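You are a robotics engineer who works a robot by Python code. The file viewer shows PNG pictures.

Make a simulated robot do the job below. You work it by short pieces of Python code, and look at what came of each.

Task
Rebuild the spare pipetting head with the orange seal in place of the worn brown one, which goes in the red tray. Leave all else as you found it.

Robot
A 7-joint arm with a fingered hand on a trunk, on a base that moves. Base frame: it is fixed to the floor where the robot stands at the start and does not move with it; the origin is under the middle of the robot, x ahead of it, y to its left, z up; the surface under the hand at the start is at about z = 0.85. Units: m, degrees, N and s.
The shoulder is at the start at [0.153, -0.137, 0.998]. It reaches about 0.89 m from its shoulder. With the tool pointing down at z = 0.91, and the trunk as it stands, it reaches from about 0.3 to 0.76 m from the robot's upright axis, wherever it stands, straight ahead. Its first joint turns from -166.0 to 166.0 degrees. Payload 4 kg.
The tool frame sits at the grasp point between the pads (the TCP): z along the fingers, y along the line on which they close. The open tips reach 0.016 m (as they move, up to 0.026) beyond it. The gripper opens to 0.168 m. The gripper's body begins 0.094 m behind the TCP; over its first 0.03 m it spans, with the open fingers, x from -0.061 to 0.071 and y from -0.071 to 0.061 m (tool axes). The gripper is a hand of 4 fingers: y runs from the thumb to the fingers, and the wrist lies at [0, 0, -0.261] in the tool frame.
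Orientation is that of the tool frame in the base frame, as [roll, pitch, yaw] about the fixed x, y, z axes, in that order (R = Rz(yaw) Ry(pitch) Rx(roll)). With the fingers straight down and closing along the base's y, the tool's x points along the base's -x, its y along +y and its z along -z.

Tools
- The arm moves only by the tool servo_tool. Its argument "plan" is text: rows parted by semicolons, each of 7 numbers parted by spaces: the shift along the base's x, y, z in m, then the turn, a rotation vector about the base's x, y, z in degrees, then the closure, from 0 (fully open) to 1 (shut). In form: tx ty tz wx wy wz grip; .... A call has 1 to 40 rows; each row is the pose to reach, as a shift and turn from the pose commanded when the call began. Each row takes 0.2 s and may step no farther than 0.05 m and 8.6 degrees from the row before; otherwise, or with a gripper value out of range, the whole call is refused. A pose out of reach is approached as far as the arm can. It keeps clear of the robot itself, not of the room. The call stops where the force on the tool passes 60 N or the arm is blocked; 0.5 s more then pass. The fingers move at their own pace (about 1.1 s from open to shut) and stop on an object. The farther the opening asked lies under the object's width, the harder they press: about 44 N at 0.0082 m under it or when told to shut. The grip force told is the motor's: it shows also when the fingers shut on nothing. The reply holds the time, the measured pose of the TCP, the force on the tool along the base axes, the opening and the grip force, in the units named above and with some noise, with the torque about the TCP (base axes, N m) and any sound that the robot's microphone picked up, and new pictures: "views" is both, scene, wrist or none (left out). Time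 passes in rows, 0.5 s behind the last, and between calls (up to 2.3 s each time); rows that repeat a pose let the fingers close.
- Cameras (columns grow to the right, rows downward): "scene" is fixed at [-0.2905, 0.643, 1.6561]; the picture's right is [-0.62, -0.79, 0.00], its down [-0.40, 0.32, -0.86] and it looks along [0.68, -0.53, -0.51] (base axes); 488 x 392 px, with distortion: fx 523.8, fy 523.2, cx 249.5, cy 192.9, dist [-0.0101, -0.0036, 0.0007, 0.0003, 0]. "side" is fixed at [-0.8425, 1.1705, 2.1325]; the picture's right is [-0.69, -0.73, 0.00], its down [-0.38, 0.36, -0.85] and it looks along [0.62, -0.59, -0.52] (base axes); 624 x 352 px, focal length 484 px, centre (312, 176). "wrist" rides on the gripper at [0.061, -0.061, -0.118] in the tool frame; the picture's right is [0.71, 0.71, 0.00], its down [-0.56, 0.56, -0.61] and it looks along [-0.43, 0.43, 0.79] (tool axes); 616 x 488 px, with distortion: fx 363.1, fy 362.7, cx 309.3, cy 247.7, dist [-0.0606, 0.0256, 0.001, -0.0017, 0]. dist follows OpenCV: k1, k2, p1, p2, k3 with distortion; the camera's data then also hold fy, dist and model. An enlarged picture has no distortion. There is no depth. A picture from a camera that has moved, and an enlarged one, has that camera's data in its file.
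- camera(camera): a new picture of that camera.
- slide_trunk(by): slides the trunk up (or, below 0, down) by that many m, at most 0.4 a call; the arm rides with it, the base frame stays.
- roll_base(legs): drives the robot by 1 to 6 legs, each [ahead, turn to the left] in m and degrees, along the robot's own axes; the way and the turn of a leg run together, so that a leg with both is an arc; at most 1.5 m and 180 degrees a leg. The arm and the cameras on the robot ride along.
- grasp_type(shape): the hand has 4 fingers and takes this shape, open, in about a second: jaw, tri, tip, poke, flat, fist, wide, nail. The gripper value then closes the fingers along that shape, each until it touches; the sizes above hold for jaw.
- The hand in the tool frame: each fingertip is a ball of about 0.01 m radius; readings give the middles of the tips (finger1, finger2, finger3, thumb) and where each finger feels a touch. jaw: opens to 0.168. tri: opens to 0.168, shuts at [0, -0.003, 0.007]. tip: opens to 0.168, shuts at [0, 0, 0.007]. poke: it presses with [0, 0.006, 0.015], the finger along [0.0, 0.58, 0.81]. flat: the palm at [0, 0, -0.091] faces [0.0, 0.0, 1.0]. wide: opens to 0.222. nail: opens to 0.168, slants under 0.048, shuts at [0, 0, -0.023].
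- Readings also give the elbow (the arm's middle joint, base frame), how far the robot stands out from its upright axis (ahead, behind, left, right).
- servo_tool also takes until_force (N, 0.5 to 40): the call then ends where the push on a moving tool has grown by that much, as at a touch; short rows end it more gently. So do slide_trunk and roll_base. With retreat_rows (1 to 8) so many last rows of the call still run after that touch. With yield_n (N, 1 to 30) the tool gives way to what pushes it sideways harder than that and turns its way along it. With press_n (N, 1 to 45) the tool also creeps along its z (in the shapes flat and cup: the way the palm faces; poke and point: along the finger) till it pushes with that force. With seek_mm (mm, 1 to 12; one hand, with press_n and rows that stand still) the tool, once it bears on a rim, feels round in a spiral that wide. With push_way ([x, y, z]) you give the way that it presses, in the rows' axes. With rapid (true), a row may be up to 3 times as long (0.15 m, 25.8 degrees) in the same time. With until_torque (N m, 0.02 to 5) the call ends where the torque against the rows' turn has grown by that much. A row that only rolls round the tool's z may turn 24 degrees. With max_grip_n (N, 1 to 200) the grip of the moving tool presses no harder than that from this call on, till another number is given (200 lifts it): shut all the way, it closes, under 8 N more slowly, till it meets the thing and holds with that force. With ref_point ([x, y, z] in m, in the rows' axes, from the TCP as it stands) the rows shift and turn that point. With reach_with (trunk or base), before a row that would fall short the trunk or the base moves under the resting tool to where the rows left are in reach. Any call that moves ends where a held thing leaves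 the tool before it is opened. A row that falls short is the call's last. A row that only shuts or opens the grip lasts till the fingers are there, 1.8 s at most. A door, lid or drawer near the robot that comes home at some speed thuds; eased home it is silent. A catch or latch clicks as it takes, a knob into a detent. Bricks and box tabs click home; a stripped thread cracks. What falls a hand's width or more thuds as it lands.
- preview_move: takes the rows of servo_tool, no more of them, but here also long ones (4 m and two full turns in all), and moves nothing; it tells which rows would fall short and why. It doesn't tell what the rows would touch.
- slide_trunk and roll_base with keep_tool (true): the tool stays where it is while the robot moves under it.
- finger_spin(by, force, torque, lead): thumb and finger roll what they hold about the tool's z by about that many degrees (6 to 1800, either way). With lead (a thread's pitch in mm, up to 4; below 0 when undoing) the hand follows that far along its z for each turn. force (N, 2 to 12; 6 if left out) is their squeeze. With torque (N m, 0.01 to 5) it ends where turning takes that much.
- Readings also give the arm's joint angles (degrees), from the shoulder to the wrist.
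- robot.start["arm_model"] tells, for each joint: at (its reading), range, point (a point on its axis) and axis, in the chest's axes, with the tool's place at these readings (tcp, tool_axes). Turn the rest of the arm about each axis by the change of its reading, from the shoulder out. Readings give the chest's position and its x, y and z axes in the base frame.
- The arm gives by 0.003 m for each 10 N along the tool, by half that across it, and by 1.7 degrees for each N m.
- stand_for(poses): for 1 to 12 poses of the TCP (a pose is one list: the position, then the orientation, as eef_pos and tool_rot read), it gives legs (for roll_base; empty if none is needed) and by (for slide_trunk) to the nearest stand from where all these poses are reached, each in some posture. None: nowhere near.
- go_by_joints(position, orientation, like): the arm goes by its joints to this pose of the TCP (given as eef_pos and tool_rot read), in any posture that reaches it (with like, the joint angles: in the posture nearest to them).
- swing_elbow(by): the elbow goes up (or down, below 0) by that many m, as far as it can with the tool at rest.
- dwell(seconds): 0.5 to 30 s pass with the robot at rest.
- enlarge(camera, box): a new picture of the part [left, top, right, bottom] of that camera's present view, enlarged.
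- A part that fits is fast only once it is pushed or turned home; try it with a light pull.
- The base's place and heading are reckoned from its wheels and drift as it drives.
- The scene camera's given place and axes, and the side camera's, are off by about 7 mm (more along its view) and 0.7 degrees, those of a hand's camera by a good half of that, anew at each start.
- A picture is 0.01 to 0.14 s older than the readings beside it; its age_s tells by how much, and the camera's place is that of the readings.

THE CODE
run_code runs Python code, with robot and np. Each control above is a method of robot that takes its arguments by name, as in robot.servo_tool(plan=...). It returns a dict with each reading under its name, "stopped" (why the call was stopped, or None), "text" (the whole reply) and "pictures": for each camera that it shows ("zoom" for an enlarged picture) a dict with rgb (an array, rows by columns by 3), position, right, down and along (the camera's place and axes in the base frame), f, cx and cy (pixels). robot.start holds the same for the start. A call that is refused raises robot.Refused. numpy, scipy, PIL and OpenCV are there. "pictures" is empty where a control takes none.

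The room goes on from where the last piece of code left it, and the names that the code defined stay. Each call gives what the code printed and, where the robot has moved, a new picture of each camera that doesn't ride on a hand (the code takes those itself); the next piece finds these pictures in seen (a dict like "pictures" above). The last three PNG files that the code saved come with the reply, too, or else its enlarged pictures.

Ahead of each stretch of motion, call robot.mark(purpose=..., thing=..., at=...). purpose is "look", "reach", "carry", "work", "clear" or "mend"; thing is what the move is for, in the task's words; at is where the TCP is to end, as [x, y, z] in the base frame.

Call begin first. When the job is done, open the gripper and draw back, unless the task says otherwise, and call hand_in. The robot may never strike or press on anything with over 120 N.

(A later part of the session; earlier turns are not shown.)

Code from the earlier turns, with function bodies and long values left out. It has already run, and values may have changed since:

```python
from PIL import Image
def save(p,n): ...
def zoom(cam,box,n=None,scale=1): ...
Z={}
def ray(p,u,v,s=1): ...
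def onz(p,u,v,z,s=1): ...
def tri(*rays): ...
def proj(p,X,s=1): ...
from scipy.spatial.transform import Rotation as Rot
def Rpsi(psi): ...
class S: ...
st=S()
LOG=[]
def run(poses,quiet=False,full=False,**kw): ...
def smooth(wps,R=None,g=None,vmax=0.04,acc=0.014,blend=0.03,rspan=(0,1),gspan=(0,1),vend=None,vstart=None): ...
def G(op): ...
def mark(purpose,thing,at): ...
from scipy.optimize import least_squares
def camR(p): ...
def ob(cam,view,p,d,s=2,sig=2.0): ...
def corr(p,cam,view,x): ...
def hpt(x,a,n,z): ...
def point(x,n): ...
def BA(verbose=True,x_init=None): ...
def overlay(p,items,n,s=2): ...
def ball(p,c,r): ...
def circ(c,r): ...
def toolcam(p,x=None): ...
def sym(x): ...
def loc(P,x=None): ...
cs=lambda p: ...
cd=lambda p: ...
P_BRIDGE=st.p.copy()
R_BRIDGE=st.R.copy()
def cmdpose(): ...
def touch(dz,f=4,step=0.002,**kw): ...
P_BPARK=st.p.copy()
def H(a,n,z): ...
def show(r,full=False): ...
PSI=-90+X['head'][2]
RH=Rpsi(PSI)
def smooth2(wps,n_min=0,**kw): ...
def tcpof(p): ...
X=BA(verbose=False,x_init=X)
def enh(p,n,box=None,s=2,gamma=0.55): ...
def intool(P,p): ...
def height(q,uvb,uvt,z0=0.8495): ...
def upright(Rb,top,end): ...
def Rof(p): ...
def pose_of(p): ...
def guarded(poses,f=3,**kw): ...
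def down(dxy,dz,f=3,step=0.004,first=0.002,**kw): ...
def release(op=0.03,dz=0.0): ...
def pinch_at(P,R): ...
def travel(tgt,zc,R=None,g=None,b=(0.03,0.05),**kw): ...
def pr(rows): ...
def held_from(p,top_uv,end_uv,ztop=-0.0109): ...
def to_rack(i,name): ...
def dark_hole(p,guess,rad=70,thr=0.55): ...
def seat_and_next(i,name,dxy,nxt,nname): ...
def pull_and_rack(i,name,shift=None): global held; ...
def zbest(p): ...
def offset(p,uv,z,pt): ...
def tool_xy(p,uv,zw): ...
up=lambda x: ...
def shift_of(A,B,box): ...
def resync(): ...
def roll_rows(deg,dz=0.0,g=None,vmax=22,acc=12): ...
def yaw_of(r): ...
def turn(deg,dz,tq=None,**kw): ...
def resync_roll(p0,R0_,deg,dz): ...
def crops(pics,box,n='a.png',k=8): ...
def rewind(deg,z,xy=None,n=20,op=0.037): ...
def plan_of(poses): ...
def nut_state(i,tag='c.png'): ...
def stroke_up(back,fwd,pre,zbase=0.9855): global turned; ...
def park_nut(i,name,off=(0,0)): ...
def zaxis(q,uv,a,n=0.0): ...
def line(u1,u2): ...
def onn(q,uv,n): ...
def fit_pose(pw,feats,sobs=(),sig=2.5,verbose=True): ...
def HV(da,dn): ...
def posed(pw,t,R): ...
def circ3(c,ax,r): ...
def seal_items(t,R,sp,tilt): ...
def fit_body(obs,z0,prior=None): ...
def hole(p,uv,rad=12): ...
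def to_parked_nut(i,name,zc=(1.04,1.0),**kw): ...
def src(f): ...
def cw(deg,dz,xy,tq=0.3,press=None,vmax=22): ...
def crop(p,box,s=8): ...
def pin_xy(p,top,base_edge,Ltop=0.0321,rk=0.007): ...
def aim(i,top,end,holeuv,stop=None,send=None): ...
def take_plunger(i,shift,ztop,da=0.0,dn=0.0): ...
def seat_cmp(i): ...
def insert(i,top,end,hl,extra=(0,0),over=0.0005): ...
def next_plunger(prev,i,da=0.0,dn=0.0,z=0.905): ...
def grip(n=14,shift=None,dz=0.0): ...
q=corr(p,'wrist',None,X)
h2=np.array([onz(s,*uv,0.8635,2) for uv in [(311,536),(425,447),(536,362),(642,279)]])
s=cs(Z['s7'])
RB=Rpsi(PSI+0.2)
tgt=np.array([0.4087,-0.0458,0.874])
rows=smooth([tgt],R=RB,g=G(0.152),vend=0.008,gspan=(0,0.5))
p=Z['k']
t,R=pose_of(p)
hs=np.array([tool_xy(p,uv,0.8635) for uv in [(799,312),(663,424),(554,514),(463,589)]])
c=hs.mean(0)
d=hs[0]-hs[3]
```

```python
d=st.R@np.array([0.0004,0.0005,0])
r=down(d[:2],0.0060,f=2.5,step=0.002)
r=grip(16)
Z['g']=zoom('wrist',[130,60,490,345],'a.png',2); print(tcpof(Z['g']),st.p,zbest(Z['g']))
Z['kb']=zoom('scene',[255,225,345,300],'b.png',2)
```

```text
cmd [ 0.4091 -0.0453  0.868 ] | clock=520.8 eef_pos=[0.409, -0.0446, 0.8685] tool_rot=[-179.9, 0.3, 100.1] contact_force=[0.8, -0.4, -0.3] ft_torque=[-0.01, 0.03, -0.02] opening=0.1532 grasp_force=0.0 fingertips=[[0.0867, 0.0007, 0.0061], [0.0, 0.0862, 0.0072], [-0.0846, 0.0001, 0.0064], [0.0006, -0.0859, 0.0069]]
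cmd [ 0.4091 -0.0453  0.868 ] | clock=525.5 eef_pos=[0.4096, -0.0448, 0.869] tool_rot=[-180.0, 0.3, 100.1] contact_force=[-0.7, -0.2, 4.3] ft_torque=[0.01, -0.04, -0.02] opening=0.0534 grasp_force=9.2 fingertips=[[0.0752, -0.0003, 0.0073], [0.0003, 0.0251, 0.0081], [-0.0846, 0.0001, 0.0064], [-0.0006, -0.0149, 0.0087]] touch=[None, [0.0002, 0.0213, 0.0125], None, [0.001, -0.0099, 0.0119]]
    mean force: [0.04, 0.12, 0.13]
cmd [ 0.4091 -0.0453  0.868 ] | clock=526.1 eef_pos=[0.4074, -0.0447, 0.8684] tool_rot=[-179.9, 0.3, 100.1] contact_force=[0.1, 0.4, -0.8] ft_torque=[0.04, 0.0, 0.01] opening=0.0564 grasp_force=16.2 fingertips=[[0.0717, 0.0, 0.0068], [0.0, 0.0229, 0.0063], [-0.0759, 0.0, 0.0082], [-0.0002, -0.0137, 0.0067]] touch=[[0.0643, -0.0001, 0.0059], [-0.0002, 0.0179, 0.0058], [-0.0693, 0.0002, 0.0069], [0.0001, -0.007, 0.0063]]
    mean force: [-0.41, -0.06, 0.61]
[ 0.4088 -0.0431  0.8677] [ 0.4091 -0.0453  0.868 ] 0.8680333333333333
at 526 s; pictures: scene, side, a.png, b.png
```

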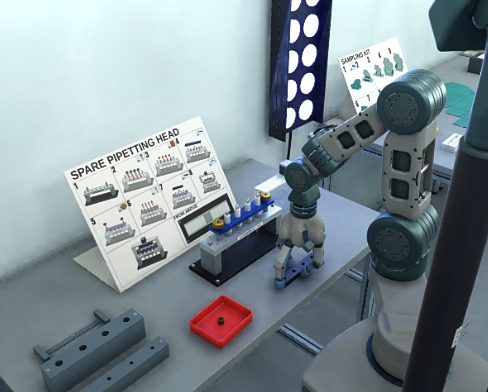

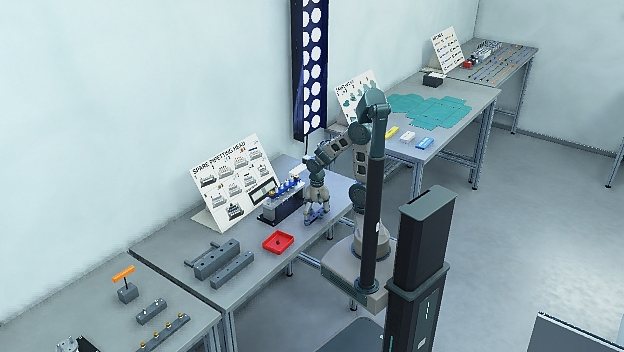

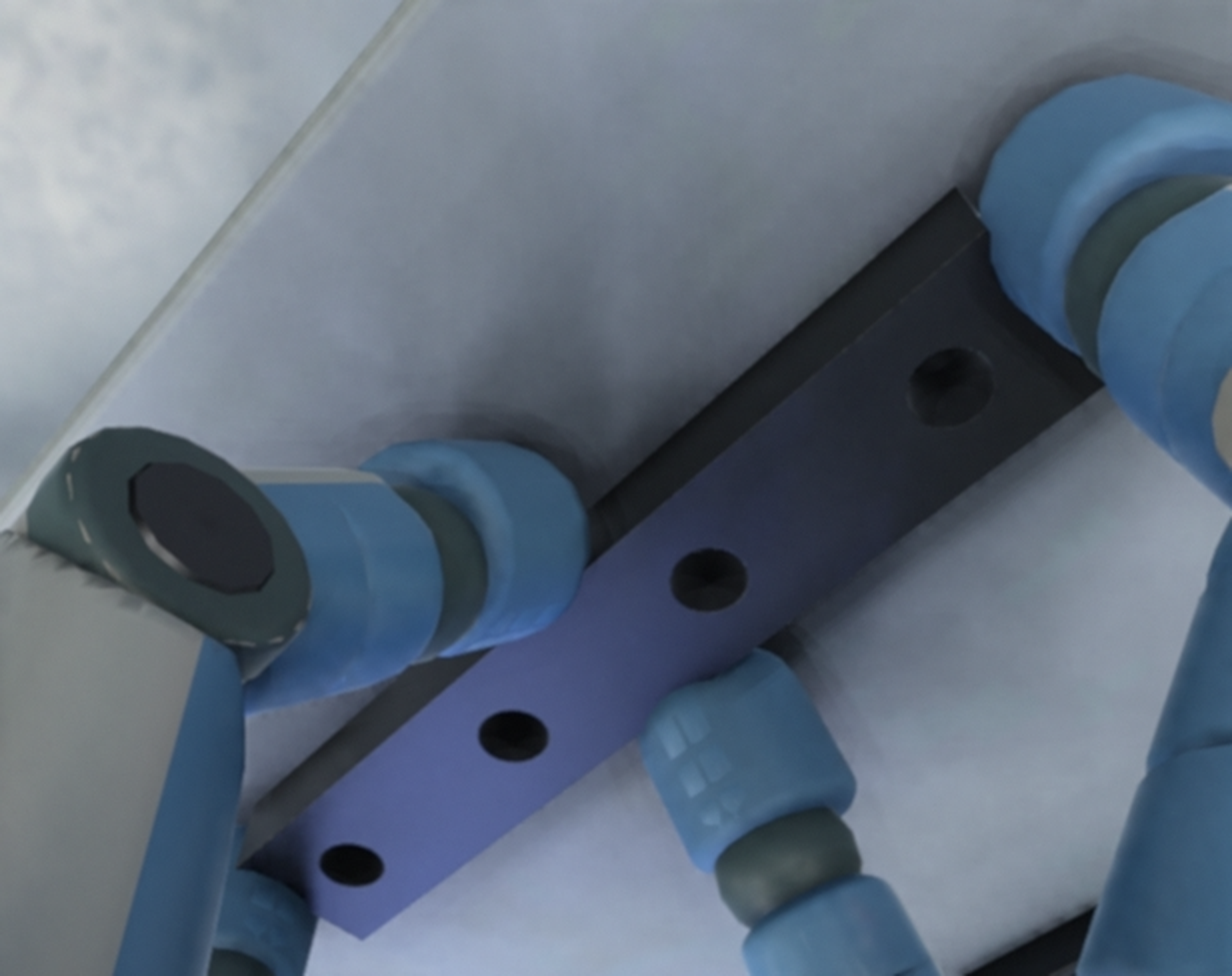

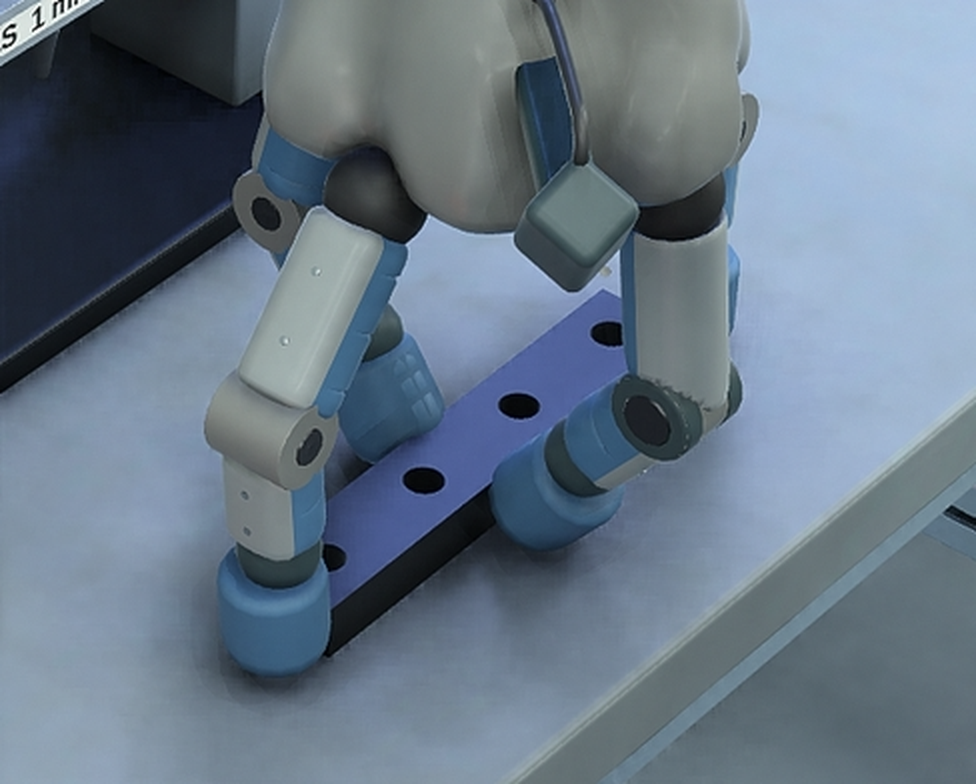

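```python
q=toolcam(Z['g']); UV=[(951,387),(709,579),(513,736),(352,864)]
for zt in (0.004,0.005,0.006,0.007):
    hs=np.array([onz(q,*uv,zt,2) for uv in UV]); d=hs[0]-hs[3]; print(zt,hs.mean(0),np.linalg.norm(np.diff(hs,axis=0),axis=1),np.degrees(np.arctan2(d[1],d[0])))
hs=np.array([onz(q,*uv,0.0055,2) for uv in UV]); cb=hs.mean(0); d=hs[0]-hs[3]; ang=np.degrees(np.arctan2(d[1],d[0]))
RB2=Rpsi(PSI+ang)
print('bar heading',np.degrees(np.arctan2(*(RB2@d)[[1,0]])))
tgt=hpt(X,0.0003,-0.0008,0)-RB2@cb; tgt[2]=0.9994+0.007+0.0195
mark('carry','black bar',np.r_[tgt[:2],1.008])
rows=smooth([np.r_[st.p[:2],1.045],np.r_[tgt[:2],1.06],tgt],R=RB2,blend=[0.06,0.03],vmax=0.035,vend=0.005,vstart=0.004,rspan=(0.2,0.8))
print(len(rows),robot.preview_move(plan=plan_of(rows))['text'][:30],tgt)
```

```text
0.004 [-0.0012  0.0041  0.004 ] [0.0356 0.0357 0.0354] -0.46478895173759555
0.005 [-0.0018  0.0047  0.005 ] [0.0359 0.036  0.0357] -0.4647889517375875
0.006 [-0.0023  0.0053  0.006 ] [0.0362 0.0363 0.036 ] -0.46478895173759416
0.007 [-0.0029  0.0058  0.007 ] [0.0364 0.0366 0.0362] -0.46478895173759344
bar heading 100.05227211016387
18 every row is in reach
fingerti [0.554  0.0133 1.0259]
at 526 s; pictures: scene, side
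```

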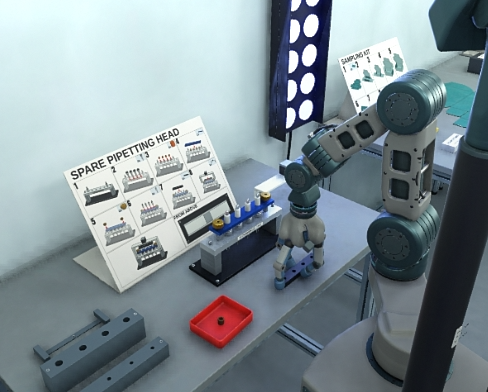

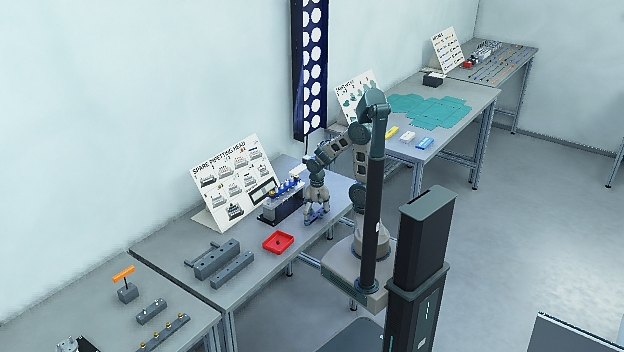

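```python
r=run(rows)
Z['k']=zoom('wrist',[130,60,490,345],'a.png',2); print(loc(tcpof(Z['k'])),loc(st.p),zbest(Z['k']))
Z['ks']=zoom('scene',[195,175,290,255],'c.png',2)
```

```text
cmd [0.554  0.0133 1.0259] | clock=530.2 eef_pos=[0.5544, 0.0141, 1.0261] tool_rot=[-179.9, 0.2, 99.6] contact_force=[-0.2, 0.0, -1.1] ft_torque=[0.01, 0.03, -0.02] opening=0.0555 grasp_force=16.2 fingertips=[[0.0717, 0.0, 0.0068], [0.0, 0.0229, 0.0063], [-0.076, -0.0003, 0.0081], [-0.0002, -0.0137, 0.0067]] touch=[[0.0655, 0.0001, 0.0056], [-0.0003, 0.0169, 0.0058], [-0.0688, 0.0001, 0.0067], [-0.0002, -0.0069, 0.0064]]
[ 0.0026 -0.0051  1.026 ] [ 0.0024 -0.0058  1.0259] 1.026
at 530 s; pictures: scene, side, a.png, c.png
```

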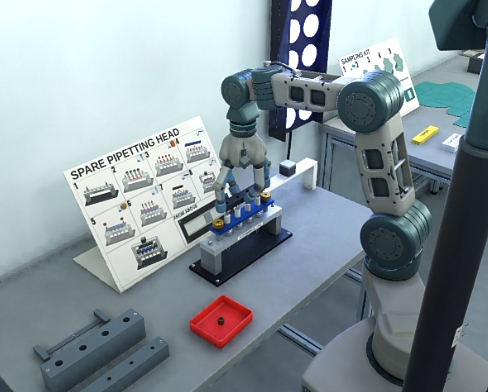

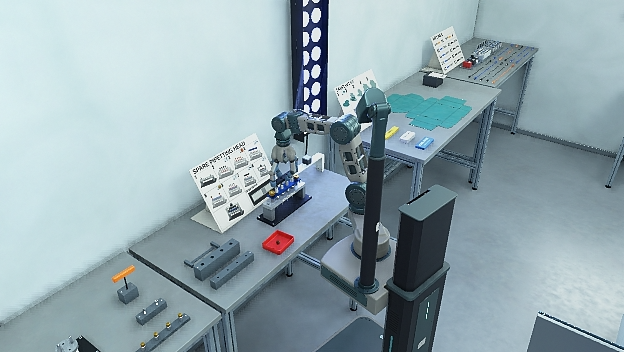

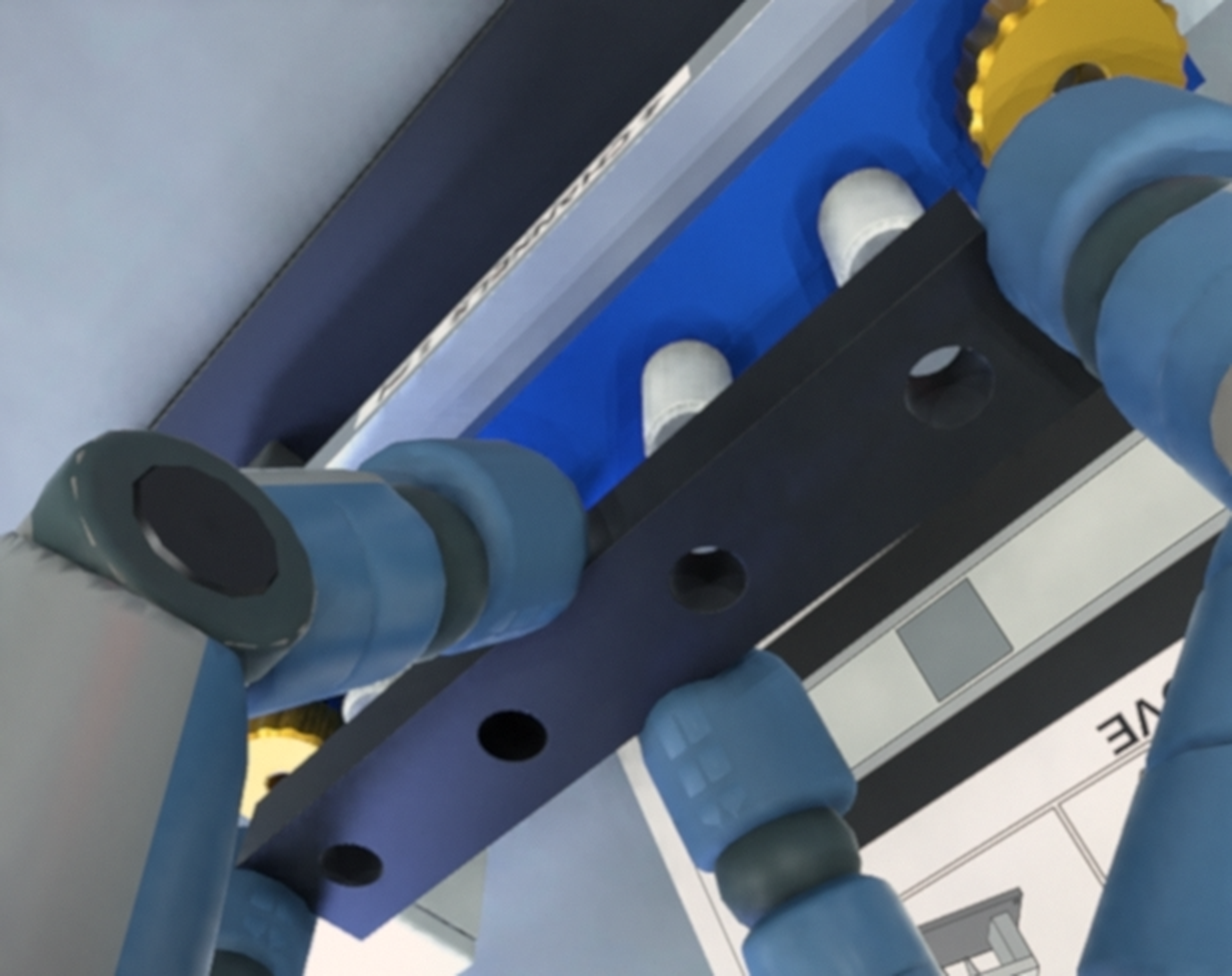

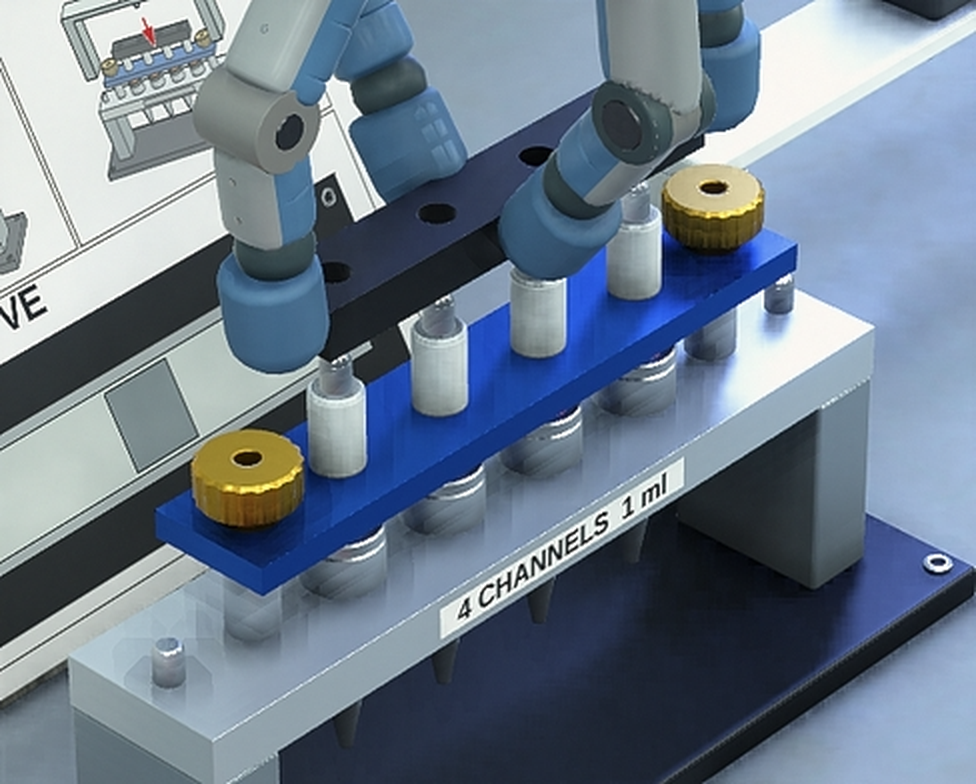

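```python
p=Z['k']; t,R=pose_of(p); q=toolcam(p)
hs=np.array([onz(q,*uv,0.005,2) for uv in [(949,386),(708,578),(512,736),(351,864)]]); print(hs)
def foot(uvs):
    P=np.array([tool_xy(p,uv,0.9673)[:2] for uv in uvs])
    f_=least_squares(lambda c:np.linalg.norm(P-c,axis=1)-0.007,P.mean(0)+[-0.003,0.003]); return f_.x,f_.fun
print(foot([(872,168),(842,178),(819,215),(903,178)]))
print(foot([(686,340),(657,350),(641,385),(716,350)]))
s=cs(Z['ks'])
for uh,up_ in [((332,271),(334,351)),((436,213),(438,291)),((538,155),(538,235))]:
    for zt in (1.021,):
        print(loc(onz(s,*uh,zt,2))-loc(onz(s,*up_,0.9990,2)))
W=Image.fromarray(p['rgb']).crop((300,60,480,240)).resize((1080,1080),Image.BICUBIC); W.save('a.png')
crop(Z['ks'],(150,60,300,200),7).save('b.png')
```

```text
[[ 0.052   0.004   0.005 ]
 [ 0.0162  0.0043  0.005 ]
 [-0.0199  0.0048  0.005 ]
 [-0.0556  0.005   0.005 ]]
(array([0.0525, 0.0035]), array([-0.0001,  0.    ,  0.    ,  0.0001]))
(array([0.0165, 0.0038]), array([-0.,  0., -0.,  0.]))
[-0.0005  0.0006  0.022 ]
[-0.      0.0005  0.022 ]
[-0.0012  0.0012  0.022 ]
at 530 s; pictures: a.png, b.png
```

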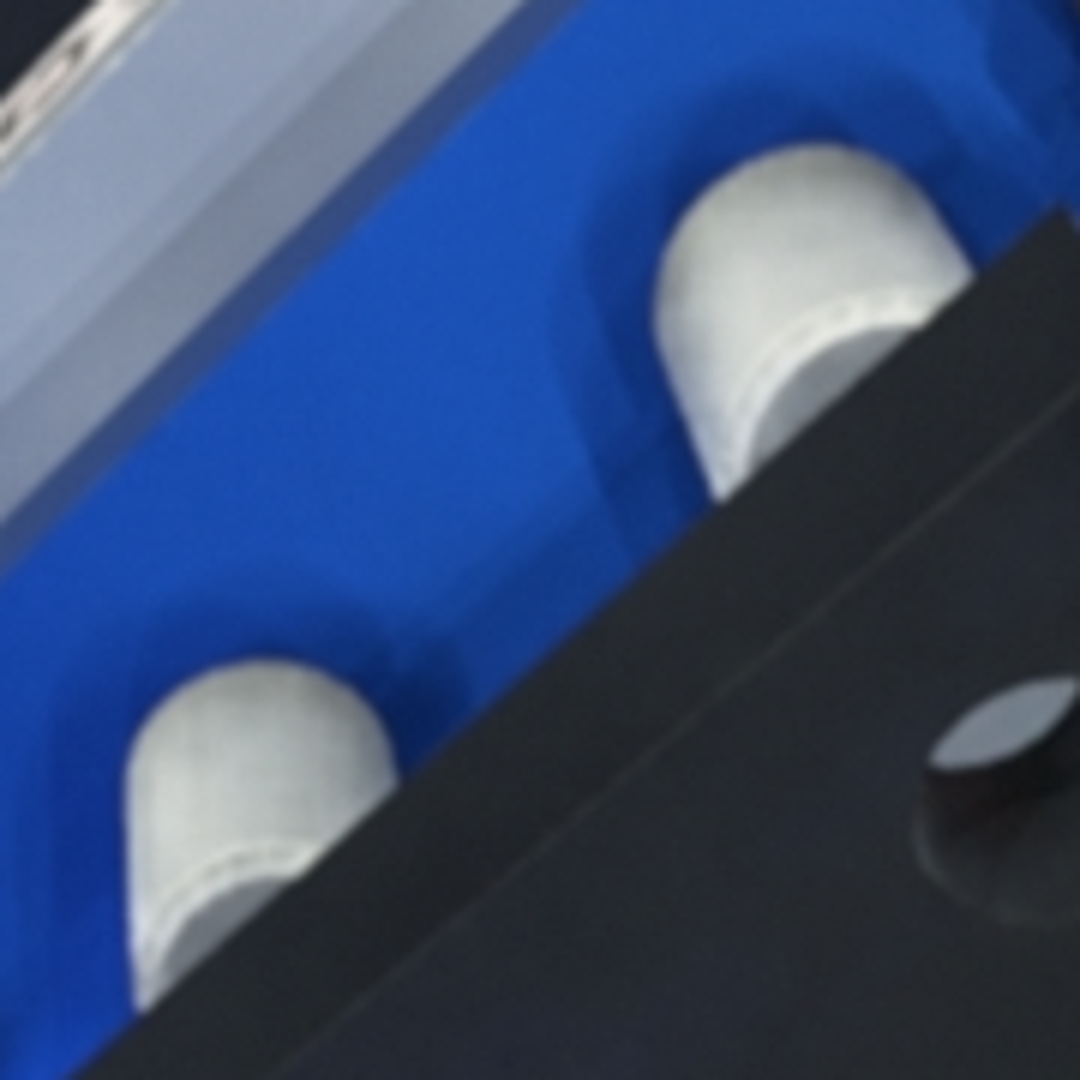

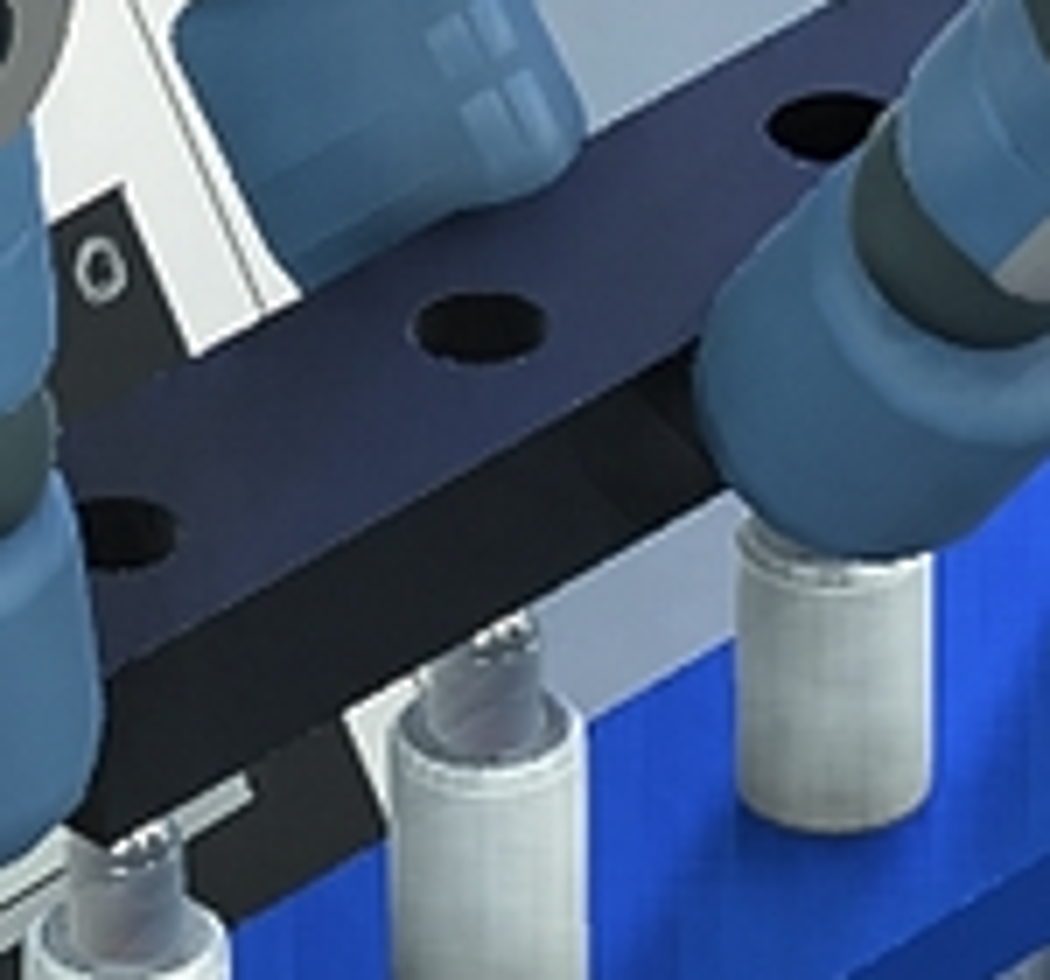

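```python
d=HV(0.0004,-0.0005)
r=down(d[:2],0.0197,f=4,step=0.003)
Z['k']=zoom('wrist',[130,60,490,345],'a.png',2); print(loc(tcpof(Z['k'])),loc(st.p),zbest(Z['k']))
Z['ks']=zoom('scene',[195,180,295,260],'c.png',2)
```

```text
cmd [0.5534 0.0136 1.0062] | clock=532.2 eef_pos=[0.5541, 0.0129, 1.0089] tool_rot=[179.8, 0.0, 99.6] contact_force=[-0.1, -0.2, 2.7] ft_torque=[0.16, 0.0, 0.04] opening=0.0558 grasp_force=15.5 fingertips=[[0.0717, 0.0, 0.0068], [-0.0002, 0.0236, 0.0068], [-0.0744, 0.0003, 0.0087], [-0.0002, -0.0137, 0.0067]] touch=[[0.0645, -0.0002, 0.0057], [0.0002, 0.016, 0.0073], [-0.0688, 0.0001, 0.0066], [0.0003, -0.0082, 0.0054]]
[ 0.0025 -0.0057  1.0084] [ 0.0028 -0.0063  1.0062] 1.0078333333333334
at 532 s; pictures: scene, side, a.png, c.png
```

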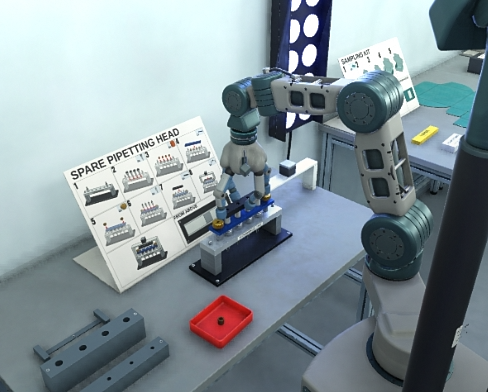

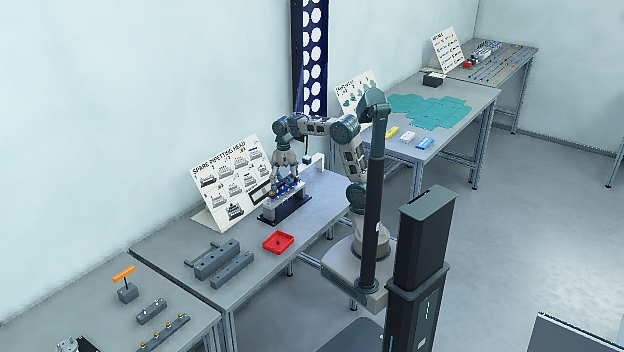

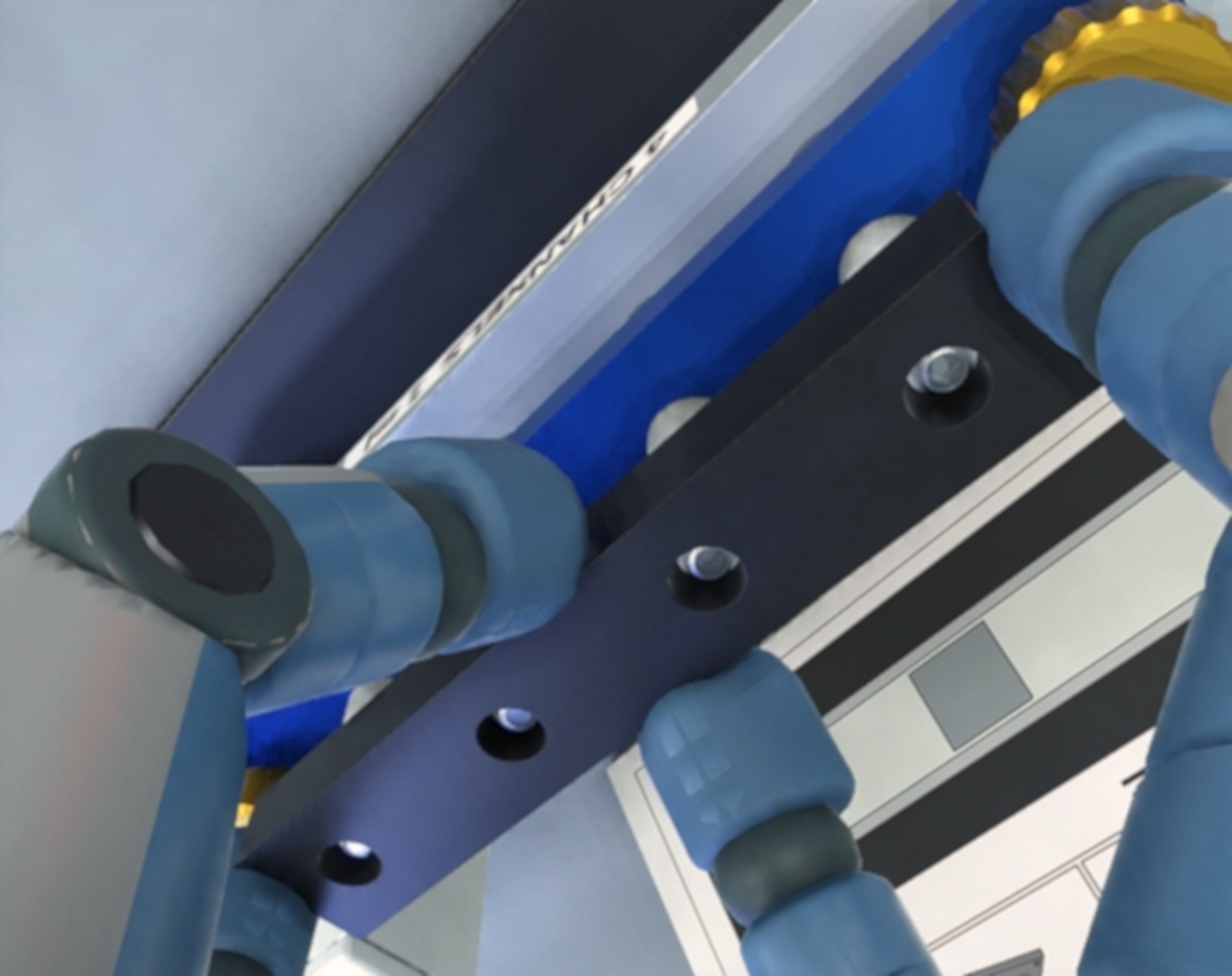

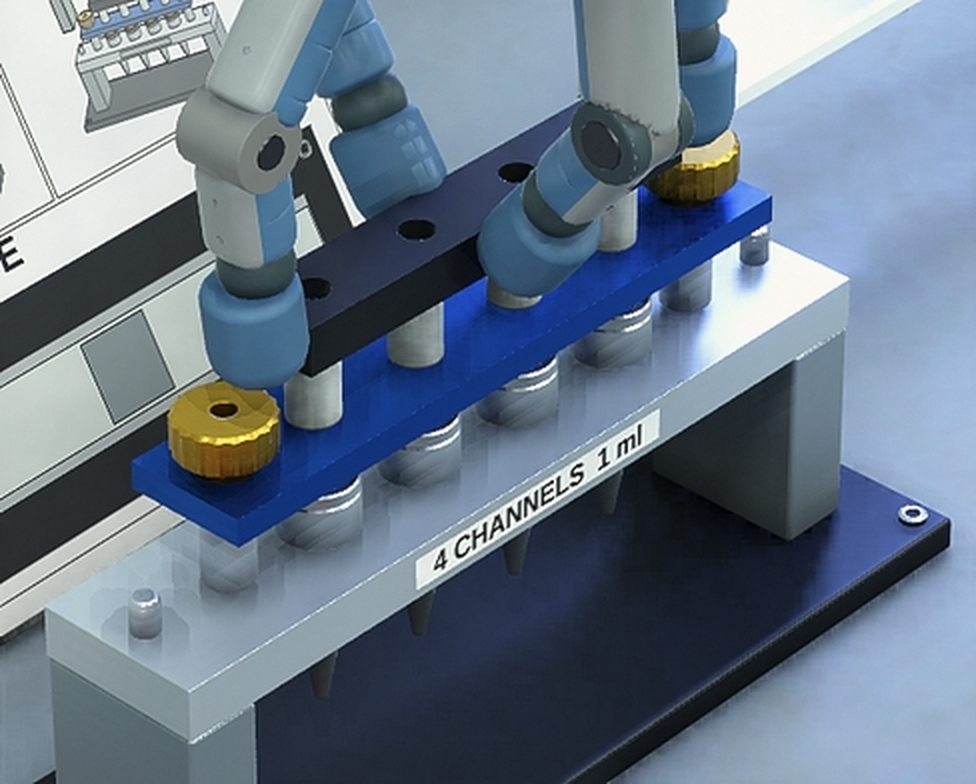

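```python
print(P_BPARK,P_BRIDGE,Rot.from_matrix(R_BRIDGE).as_euler('xyz',degrees=True),Rot.from_matrix(RH).as_euler('xyz',degrees=True))
mark('clear','black bar',st.p+[0,0,0.045])
r=release(0.152,0.001)
mark('reach','bridge',P_BPARK)
tgt=np.r_[P_BPARK[:2],P_BPARK[2]+0.028]
rows=travel(tgt,(1.06,1.04),R=R_BRIDGE,g=G(0.056),b=(0.03,0.04),gspan=(0.18,0.6),vend=0.008)
print(len(rows),robot.preview_move(plan=plan_of(rows))['text'][:30])
r=run(rows)
Z['k']=zoom('wrist',[160,90,460,330],'a.png',2); print(tcpof(Z['k']),st.p,zbest(Z['k']))
Z['ks']=zoom('scene',[195,180,295,260],'c.png',2)
Z['kb']=zoom('scene',[245,135,335,205],'b.png',2)
```

```text
[ 0.6757 -0.2338  0.9625] [0.5582 0.0118 1.0495] [180.       0.     100.0452] [-180.        0.      100.0523]
cmd [0.5534 0.0136 1.0072] | clock=534.8 eef_pos=[0.5544, 0.0136, 1.0057] tool_rot=[180.0, 0.2, 99.6] contact_force=[-0.5, -0.6, -0.2] ft_torque=[0.02, -0.04, 0.02] opening=0.1526 grasp_force=0.1 fingertips=[[0.0849, -0.0007, 0.007], [0.0004, 0.0857, 0.0071], [-0.0859, 0.0002, 0.0066], [0.0, -0.0848, 0.0071]]
13 every row is in reach
fingerti
cmd [ 0.6757 -0.2338  0.9905] | clock=537.9 eef_pos=[0.6763, -0.2327, 0.9907] tool_rot=[-179.9, 0.3, 100.2] contact_force=[0.3, 0.9, 0.0] ft_torque=[0.04, -0.01, -0.01] opening=0.0558 grasp_force=0.1 fingertips=[[0.0369, -0.0004, 0.0063], [-0.0017, 0.0381, 0.0071], [-0.0369, -0.0006, 0.0063], [0.0004, -0.0372, 0.0056]]
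[ 0.6765 -0.2326  0.9897] [ 0.6757 -0.2338  0.9905] 0.9903
at 538 s; pictures: scene, side, a.png, c.png, b.png
```

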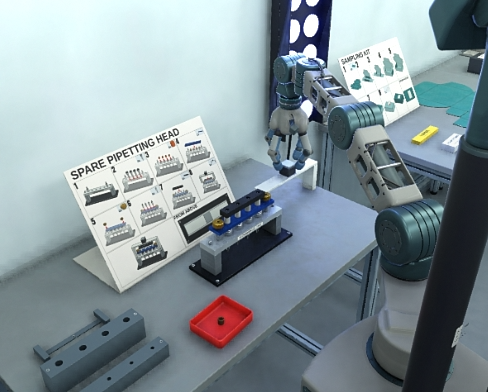

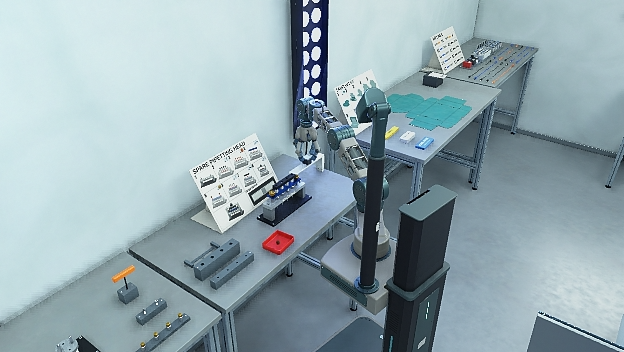

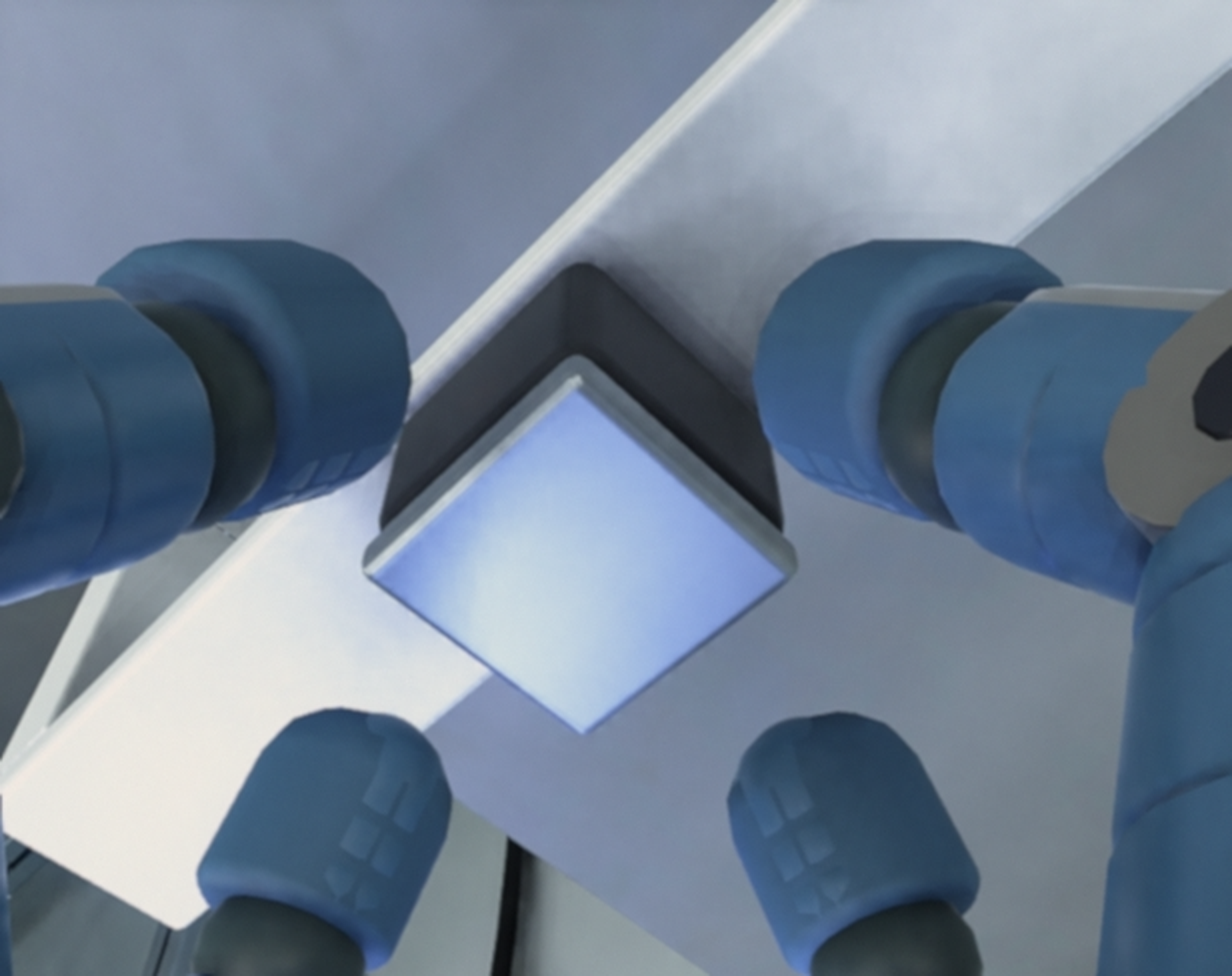

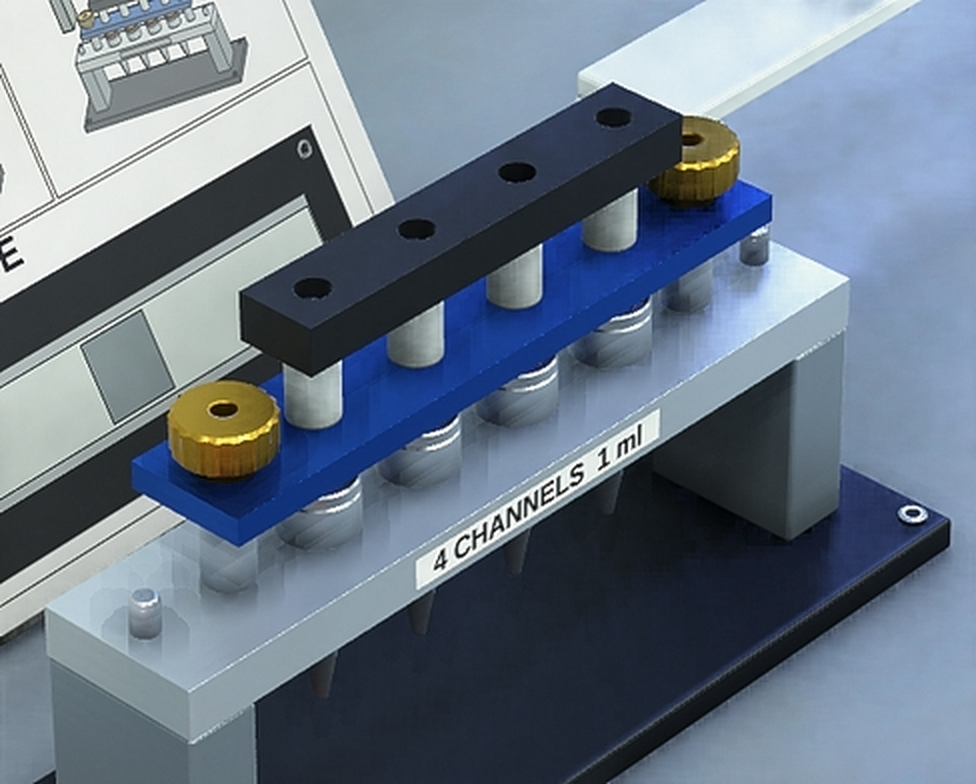

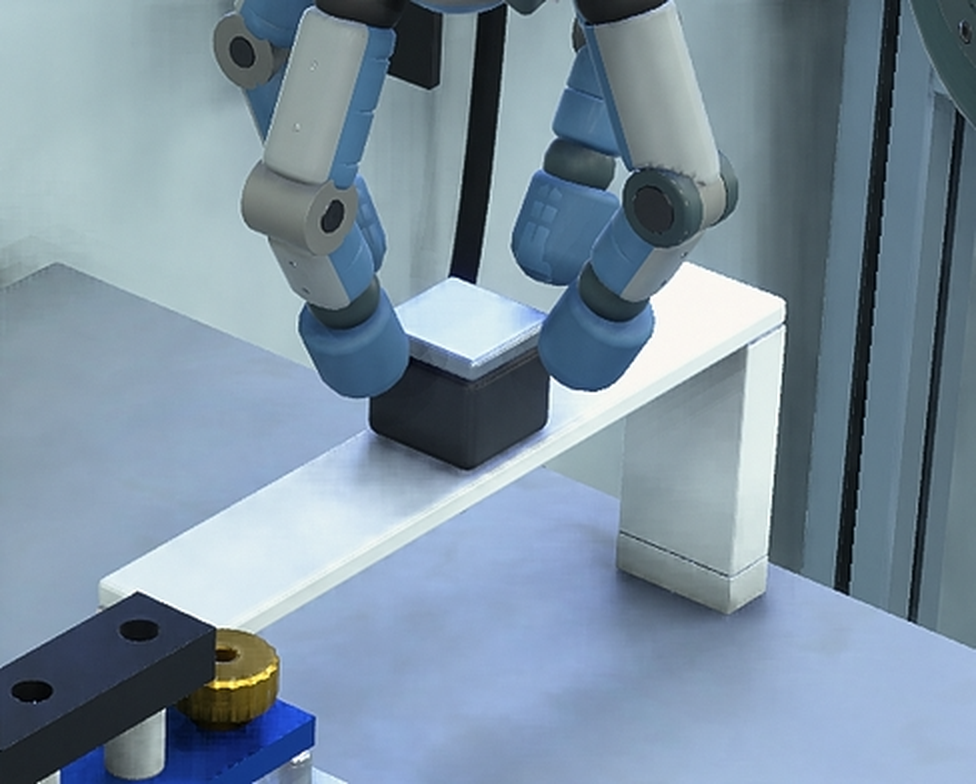

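```python
for r in LOG[:9]:
    known=set(robot.start.keys())
    extra=[l for l in r['text'].split('\n') if l.split(':')[0] not in known and not l.startswith('joints allow')]
    print(r['clock'],r['eef_pos'],r['tool_rot'],r['contact_force'],r['ft_torque'],r['opening'],r['grasp_force'],r.get('fingertips'),extra)
p=Z['k']; q=toolcam(p); UV=[(578,385),(786,577),(583,733),(372,574)]
s=cs(Z['kb']); qq=corr(p,'wrist',None,X)
for uw,us in [((578,385),(470,362)),((583,733),(455,279))]: print(tri([(qq,*uw),(s,*us)]) if False else '')
for zt in (0.018,0.020,0.022,0.024):
    C=np.array([onz(q,*uv,zt,2) for uv in UV]); d=C[0]-C[3]+C[1]-C[2]
    print(zt,C.mean(0),np.linalg.norm(np.roll(C,1,0)-C,axis=1),np.degrees(np.arctan2(d[1],d[0])))
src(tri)
```

```text
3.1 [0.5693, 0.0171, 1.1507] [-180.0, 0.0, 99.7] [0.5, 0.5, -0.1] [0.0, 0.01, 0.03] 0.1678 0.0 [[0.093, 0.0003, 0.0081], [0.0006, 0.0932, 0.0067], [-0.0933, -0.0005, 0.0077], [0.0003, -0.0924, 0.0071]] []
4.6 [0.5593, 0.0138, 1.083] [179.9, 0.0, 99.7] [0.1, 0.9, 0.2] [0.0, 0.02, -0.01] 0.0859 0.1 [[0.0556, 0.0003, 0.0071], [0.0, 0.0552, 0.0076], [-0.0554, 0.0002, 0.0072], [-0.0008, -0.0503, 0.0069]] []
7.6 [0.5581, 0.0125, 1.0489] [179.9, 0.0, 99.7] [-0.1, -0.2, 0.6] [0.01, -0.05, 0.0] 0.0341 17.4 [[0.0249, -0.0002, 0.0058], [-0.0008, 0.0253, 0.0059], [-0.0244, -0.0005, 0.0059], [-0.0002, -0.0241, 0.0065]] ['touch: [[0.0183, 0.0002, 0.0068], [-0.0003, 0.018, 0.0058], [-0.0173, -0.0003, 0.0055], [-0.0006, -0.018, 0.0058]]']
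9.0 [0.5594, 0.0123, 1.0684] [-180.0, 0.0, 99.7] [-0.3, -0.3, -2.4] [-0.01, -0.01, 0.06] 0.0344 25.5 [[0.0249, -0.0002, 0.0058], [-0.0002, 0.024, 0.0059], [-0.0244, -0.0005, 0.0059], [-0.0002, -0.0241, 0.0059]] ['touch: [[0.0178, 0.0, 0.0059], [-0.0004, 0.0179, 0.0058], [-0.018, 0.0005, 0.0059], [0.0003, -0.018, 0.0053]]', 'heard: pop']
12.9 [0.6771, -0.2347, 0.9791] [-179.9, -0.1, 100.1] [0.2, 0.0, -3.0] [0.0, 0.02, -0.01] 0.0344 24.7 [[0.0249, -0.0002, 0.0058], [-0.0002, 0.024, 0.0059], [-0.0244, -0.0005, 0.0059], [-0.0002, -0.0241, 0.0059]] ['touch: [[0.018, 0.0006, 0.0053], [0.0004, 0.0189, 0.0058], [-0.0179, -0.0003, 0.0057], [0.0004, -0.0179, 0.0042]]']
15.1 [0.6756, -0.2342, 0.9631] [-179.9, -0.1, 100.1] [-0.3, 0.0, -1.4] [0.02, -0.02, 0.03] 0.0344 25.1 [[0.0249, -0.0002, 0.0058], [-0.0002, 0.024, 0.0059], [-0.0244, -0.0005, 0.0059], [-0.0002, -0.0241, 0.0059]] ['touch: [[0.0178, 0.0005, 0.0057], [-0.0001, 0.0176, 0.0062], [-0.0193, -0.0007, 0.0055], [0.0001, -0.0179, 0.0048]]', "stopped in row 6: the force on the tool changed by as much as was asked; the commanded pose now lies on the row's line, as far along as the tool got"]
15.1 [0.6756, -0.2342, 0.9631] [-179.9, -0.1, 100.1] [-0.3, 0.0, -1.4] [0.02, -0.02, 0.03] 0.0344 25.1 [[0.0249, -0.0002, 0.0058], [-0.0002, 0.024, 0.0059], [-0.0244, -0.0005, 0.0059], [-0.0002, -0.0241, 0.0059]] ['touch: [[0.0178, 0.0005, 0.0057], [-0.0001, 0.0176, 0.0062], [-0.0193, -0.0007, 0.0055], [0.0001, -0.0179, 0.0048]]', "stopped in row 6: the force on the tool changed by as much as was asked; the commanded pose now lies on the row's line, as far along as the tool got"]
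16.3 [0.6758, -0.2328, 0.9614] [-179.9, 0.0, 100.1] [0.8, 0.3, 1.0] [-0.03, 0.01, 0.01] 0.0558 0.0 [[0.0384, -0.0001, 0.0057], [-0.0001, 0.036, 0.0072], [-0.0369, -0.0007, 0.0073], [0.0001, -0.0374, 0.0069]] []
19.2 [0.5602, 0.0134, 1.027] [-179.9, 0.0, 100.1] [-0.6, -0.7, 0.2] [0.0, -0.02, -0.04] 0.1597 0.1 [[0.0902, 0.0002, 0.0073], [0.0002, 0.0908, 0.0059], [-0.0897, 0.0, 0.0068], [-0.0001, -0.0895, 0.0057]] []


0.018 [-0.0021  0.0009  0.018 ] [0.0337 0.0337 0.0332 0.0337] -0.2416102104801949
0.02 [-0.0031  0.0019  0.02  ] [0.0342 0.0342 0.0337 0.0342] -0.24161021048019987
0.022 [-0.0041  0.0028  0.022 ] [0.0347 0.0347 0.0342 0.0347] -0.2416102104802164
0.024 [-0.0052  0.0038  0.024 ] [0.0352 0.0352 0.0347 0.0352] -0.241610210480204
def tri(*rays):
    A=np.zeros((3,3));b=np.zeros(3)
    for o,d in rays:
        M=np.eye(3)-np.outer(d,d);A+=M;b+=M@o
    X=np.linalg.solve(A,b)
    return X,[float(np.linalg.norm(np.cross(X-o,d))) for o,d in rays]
at 538 s; pictures: none, as the robot has not moved
```

```python
t,R=pose_of(p); out=[]
for uw,us in [((578,385),(470,362)),((583,733),(455,279))]:
    P,g=tri(ray(qq,*uw),ray(s,*us)); print(P,g,R.T@(P-t)); out.append(P)
c=np.mean(out,0); print(c,c-t)
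Image.fromarray(Z['s1']['rgb']).resize((976,784),Image.LANCZOS).save('a.png')
Image.fromarray(Z['s2']['rgb']).resize((976,784),Image.LANCZOS).save('b.png')
for k in ('w1','w2','w3'): print(k,Z[k]['f'],tcpof(Z[k]))
Image.fromarray(Z['w2']['rgb']).resize((1232,976),Image.LANCZOS).save('c.png')
```

```text
[ 0.5184 -0.1787  1.0533] [0.09677571615949816, 0.09677571615949793] [ 0.0812 -0.1462 -0.0638]
[ 0.3804 -0.0987  1.1476] [0.05191212851845108, 0.05191212851845156] [ 0.1841 -0.2678 -0.1586]
[ 0.4494 -0.1387  1.1004] [-0.2275  0.0941  0.1104]
w1 828.0 [ 0.4105 -0.3636  1.1706]
w2 912.0 [0.5705 0.017  1.1517]
w3 680.9 [0.5705 0.017  1.1517]
at 538 s; pictures: a.png, b.png, c.png
```

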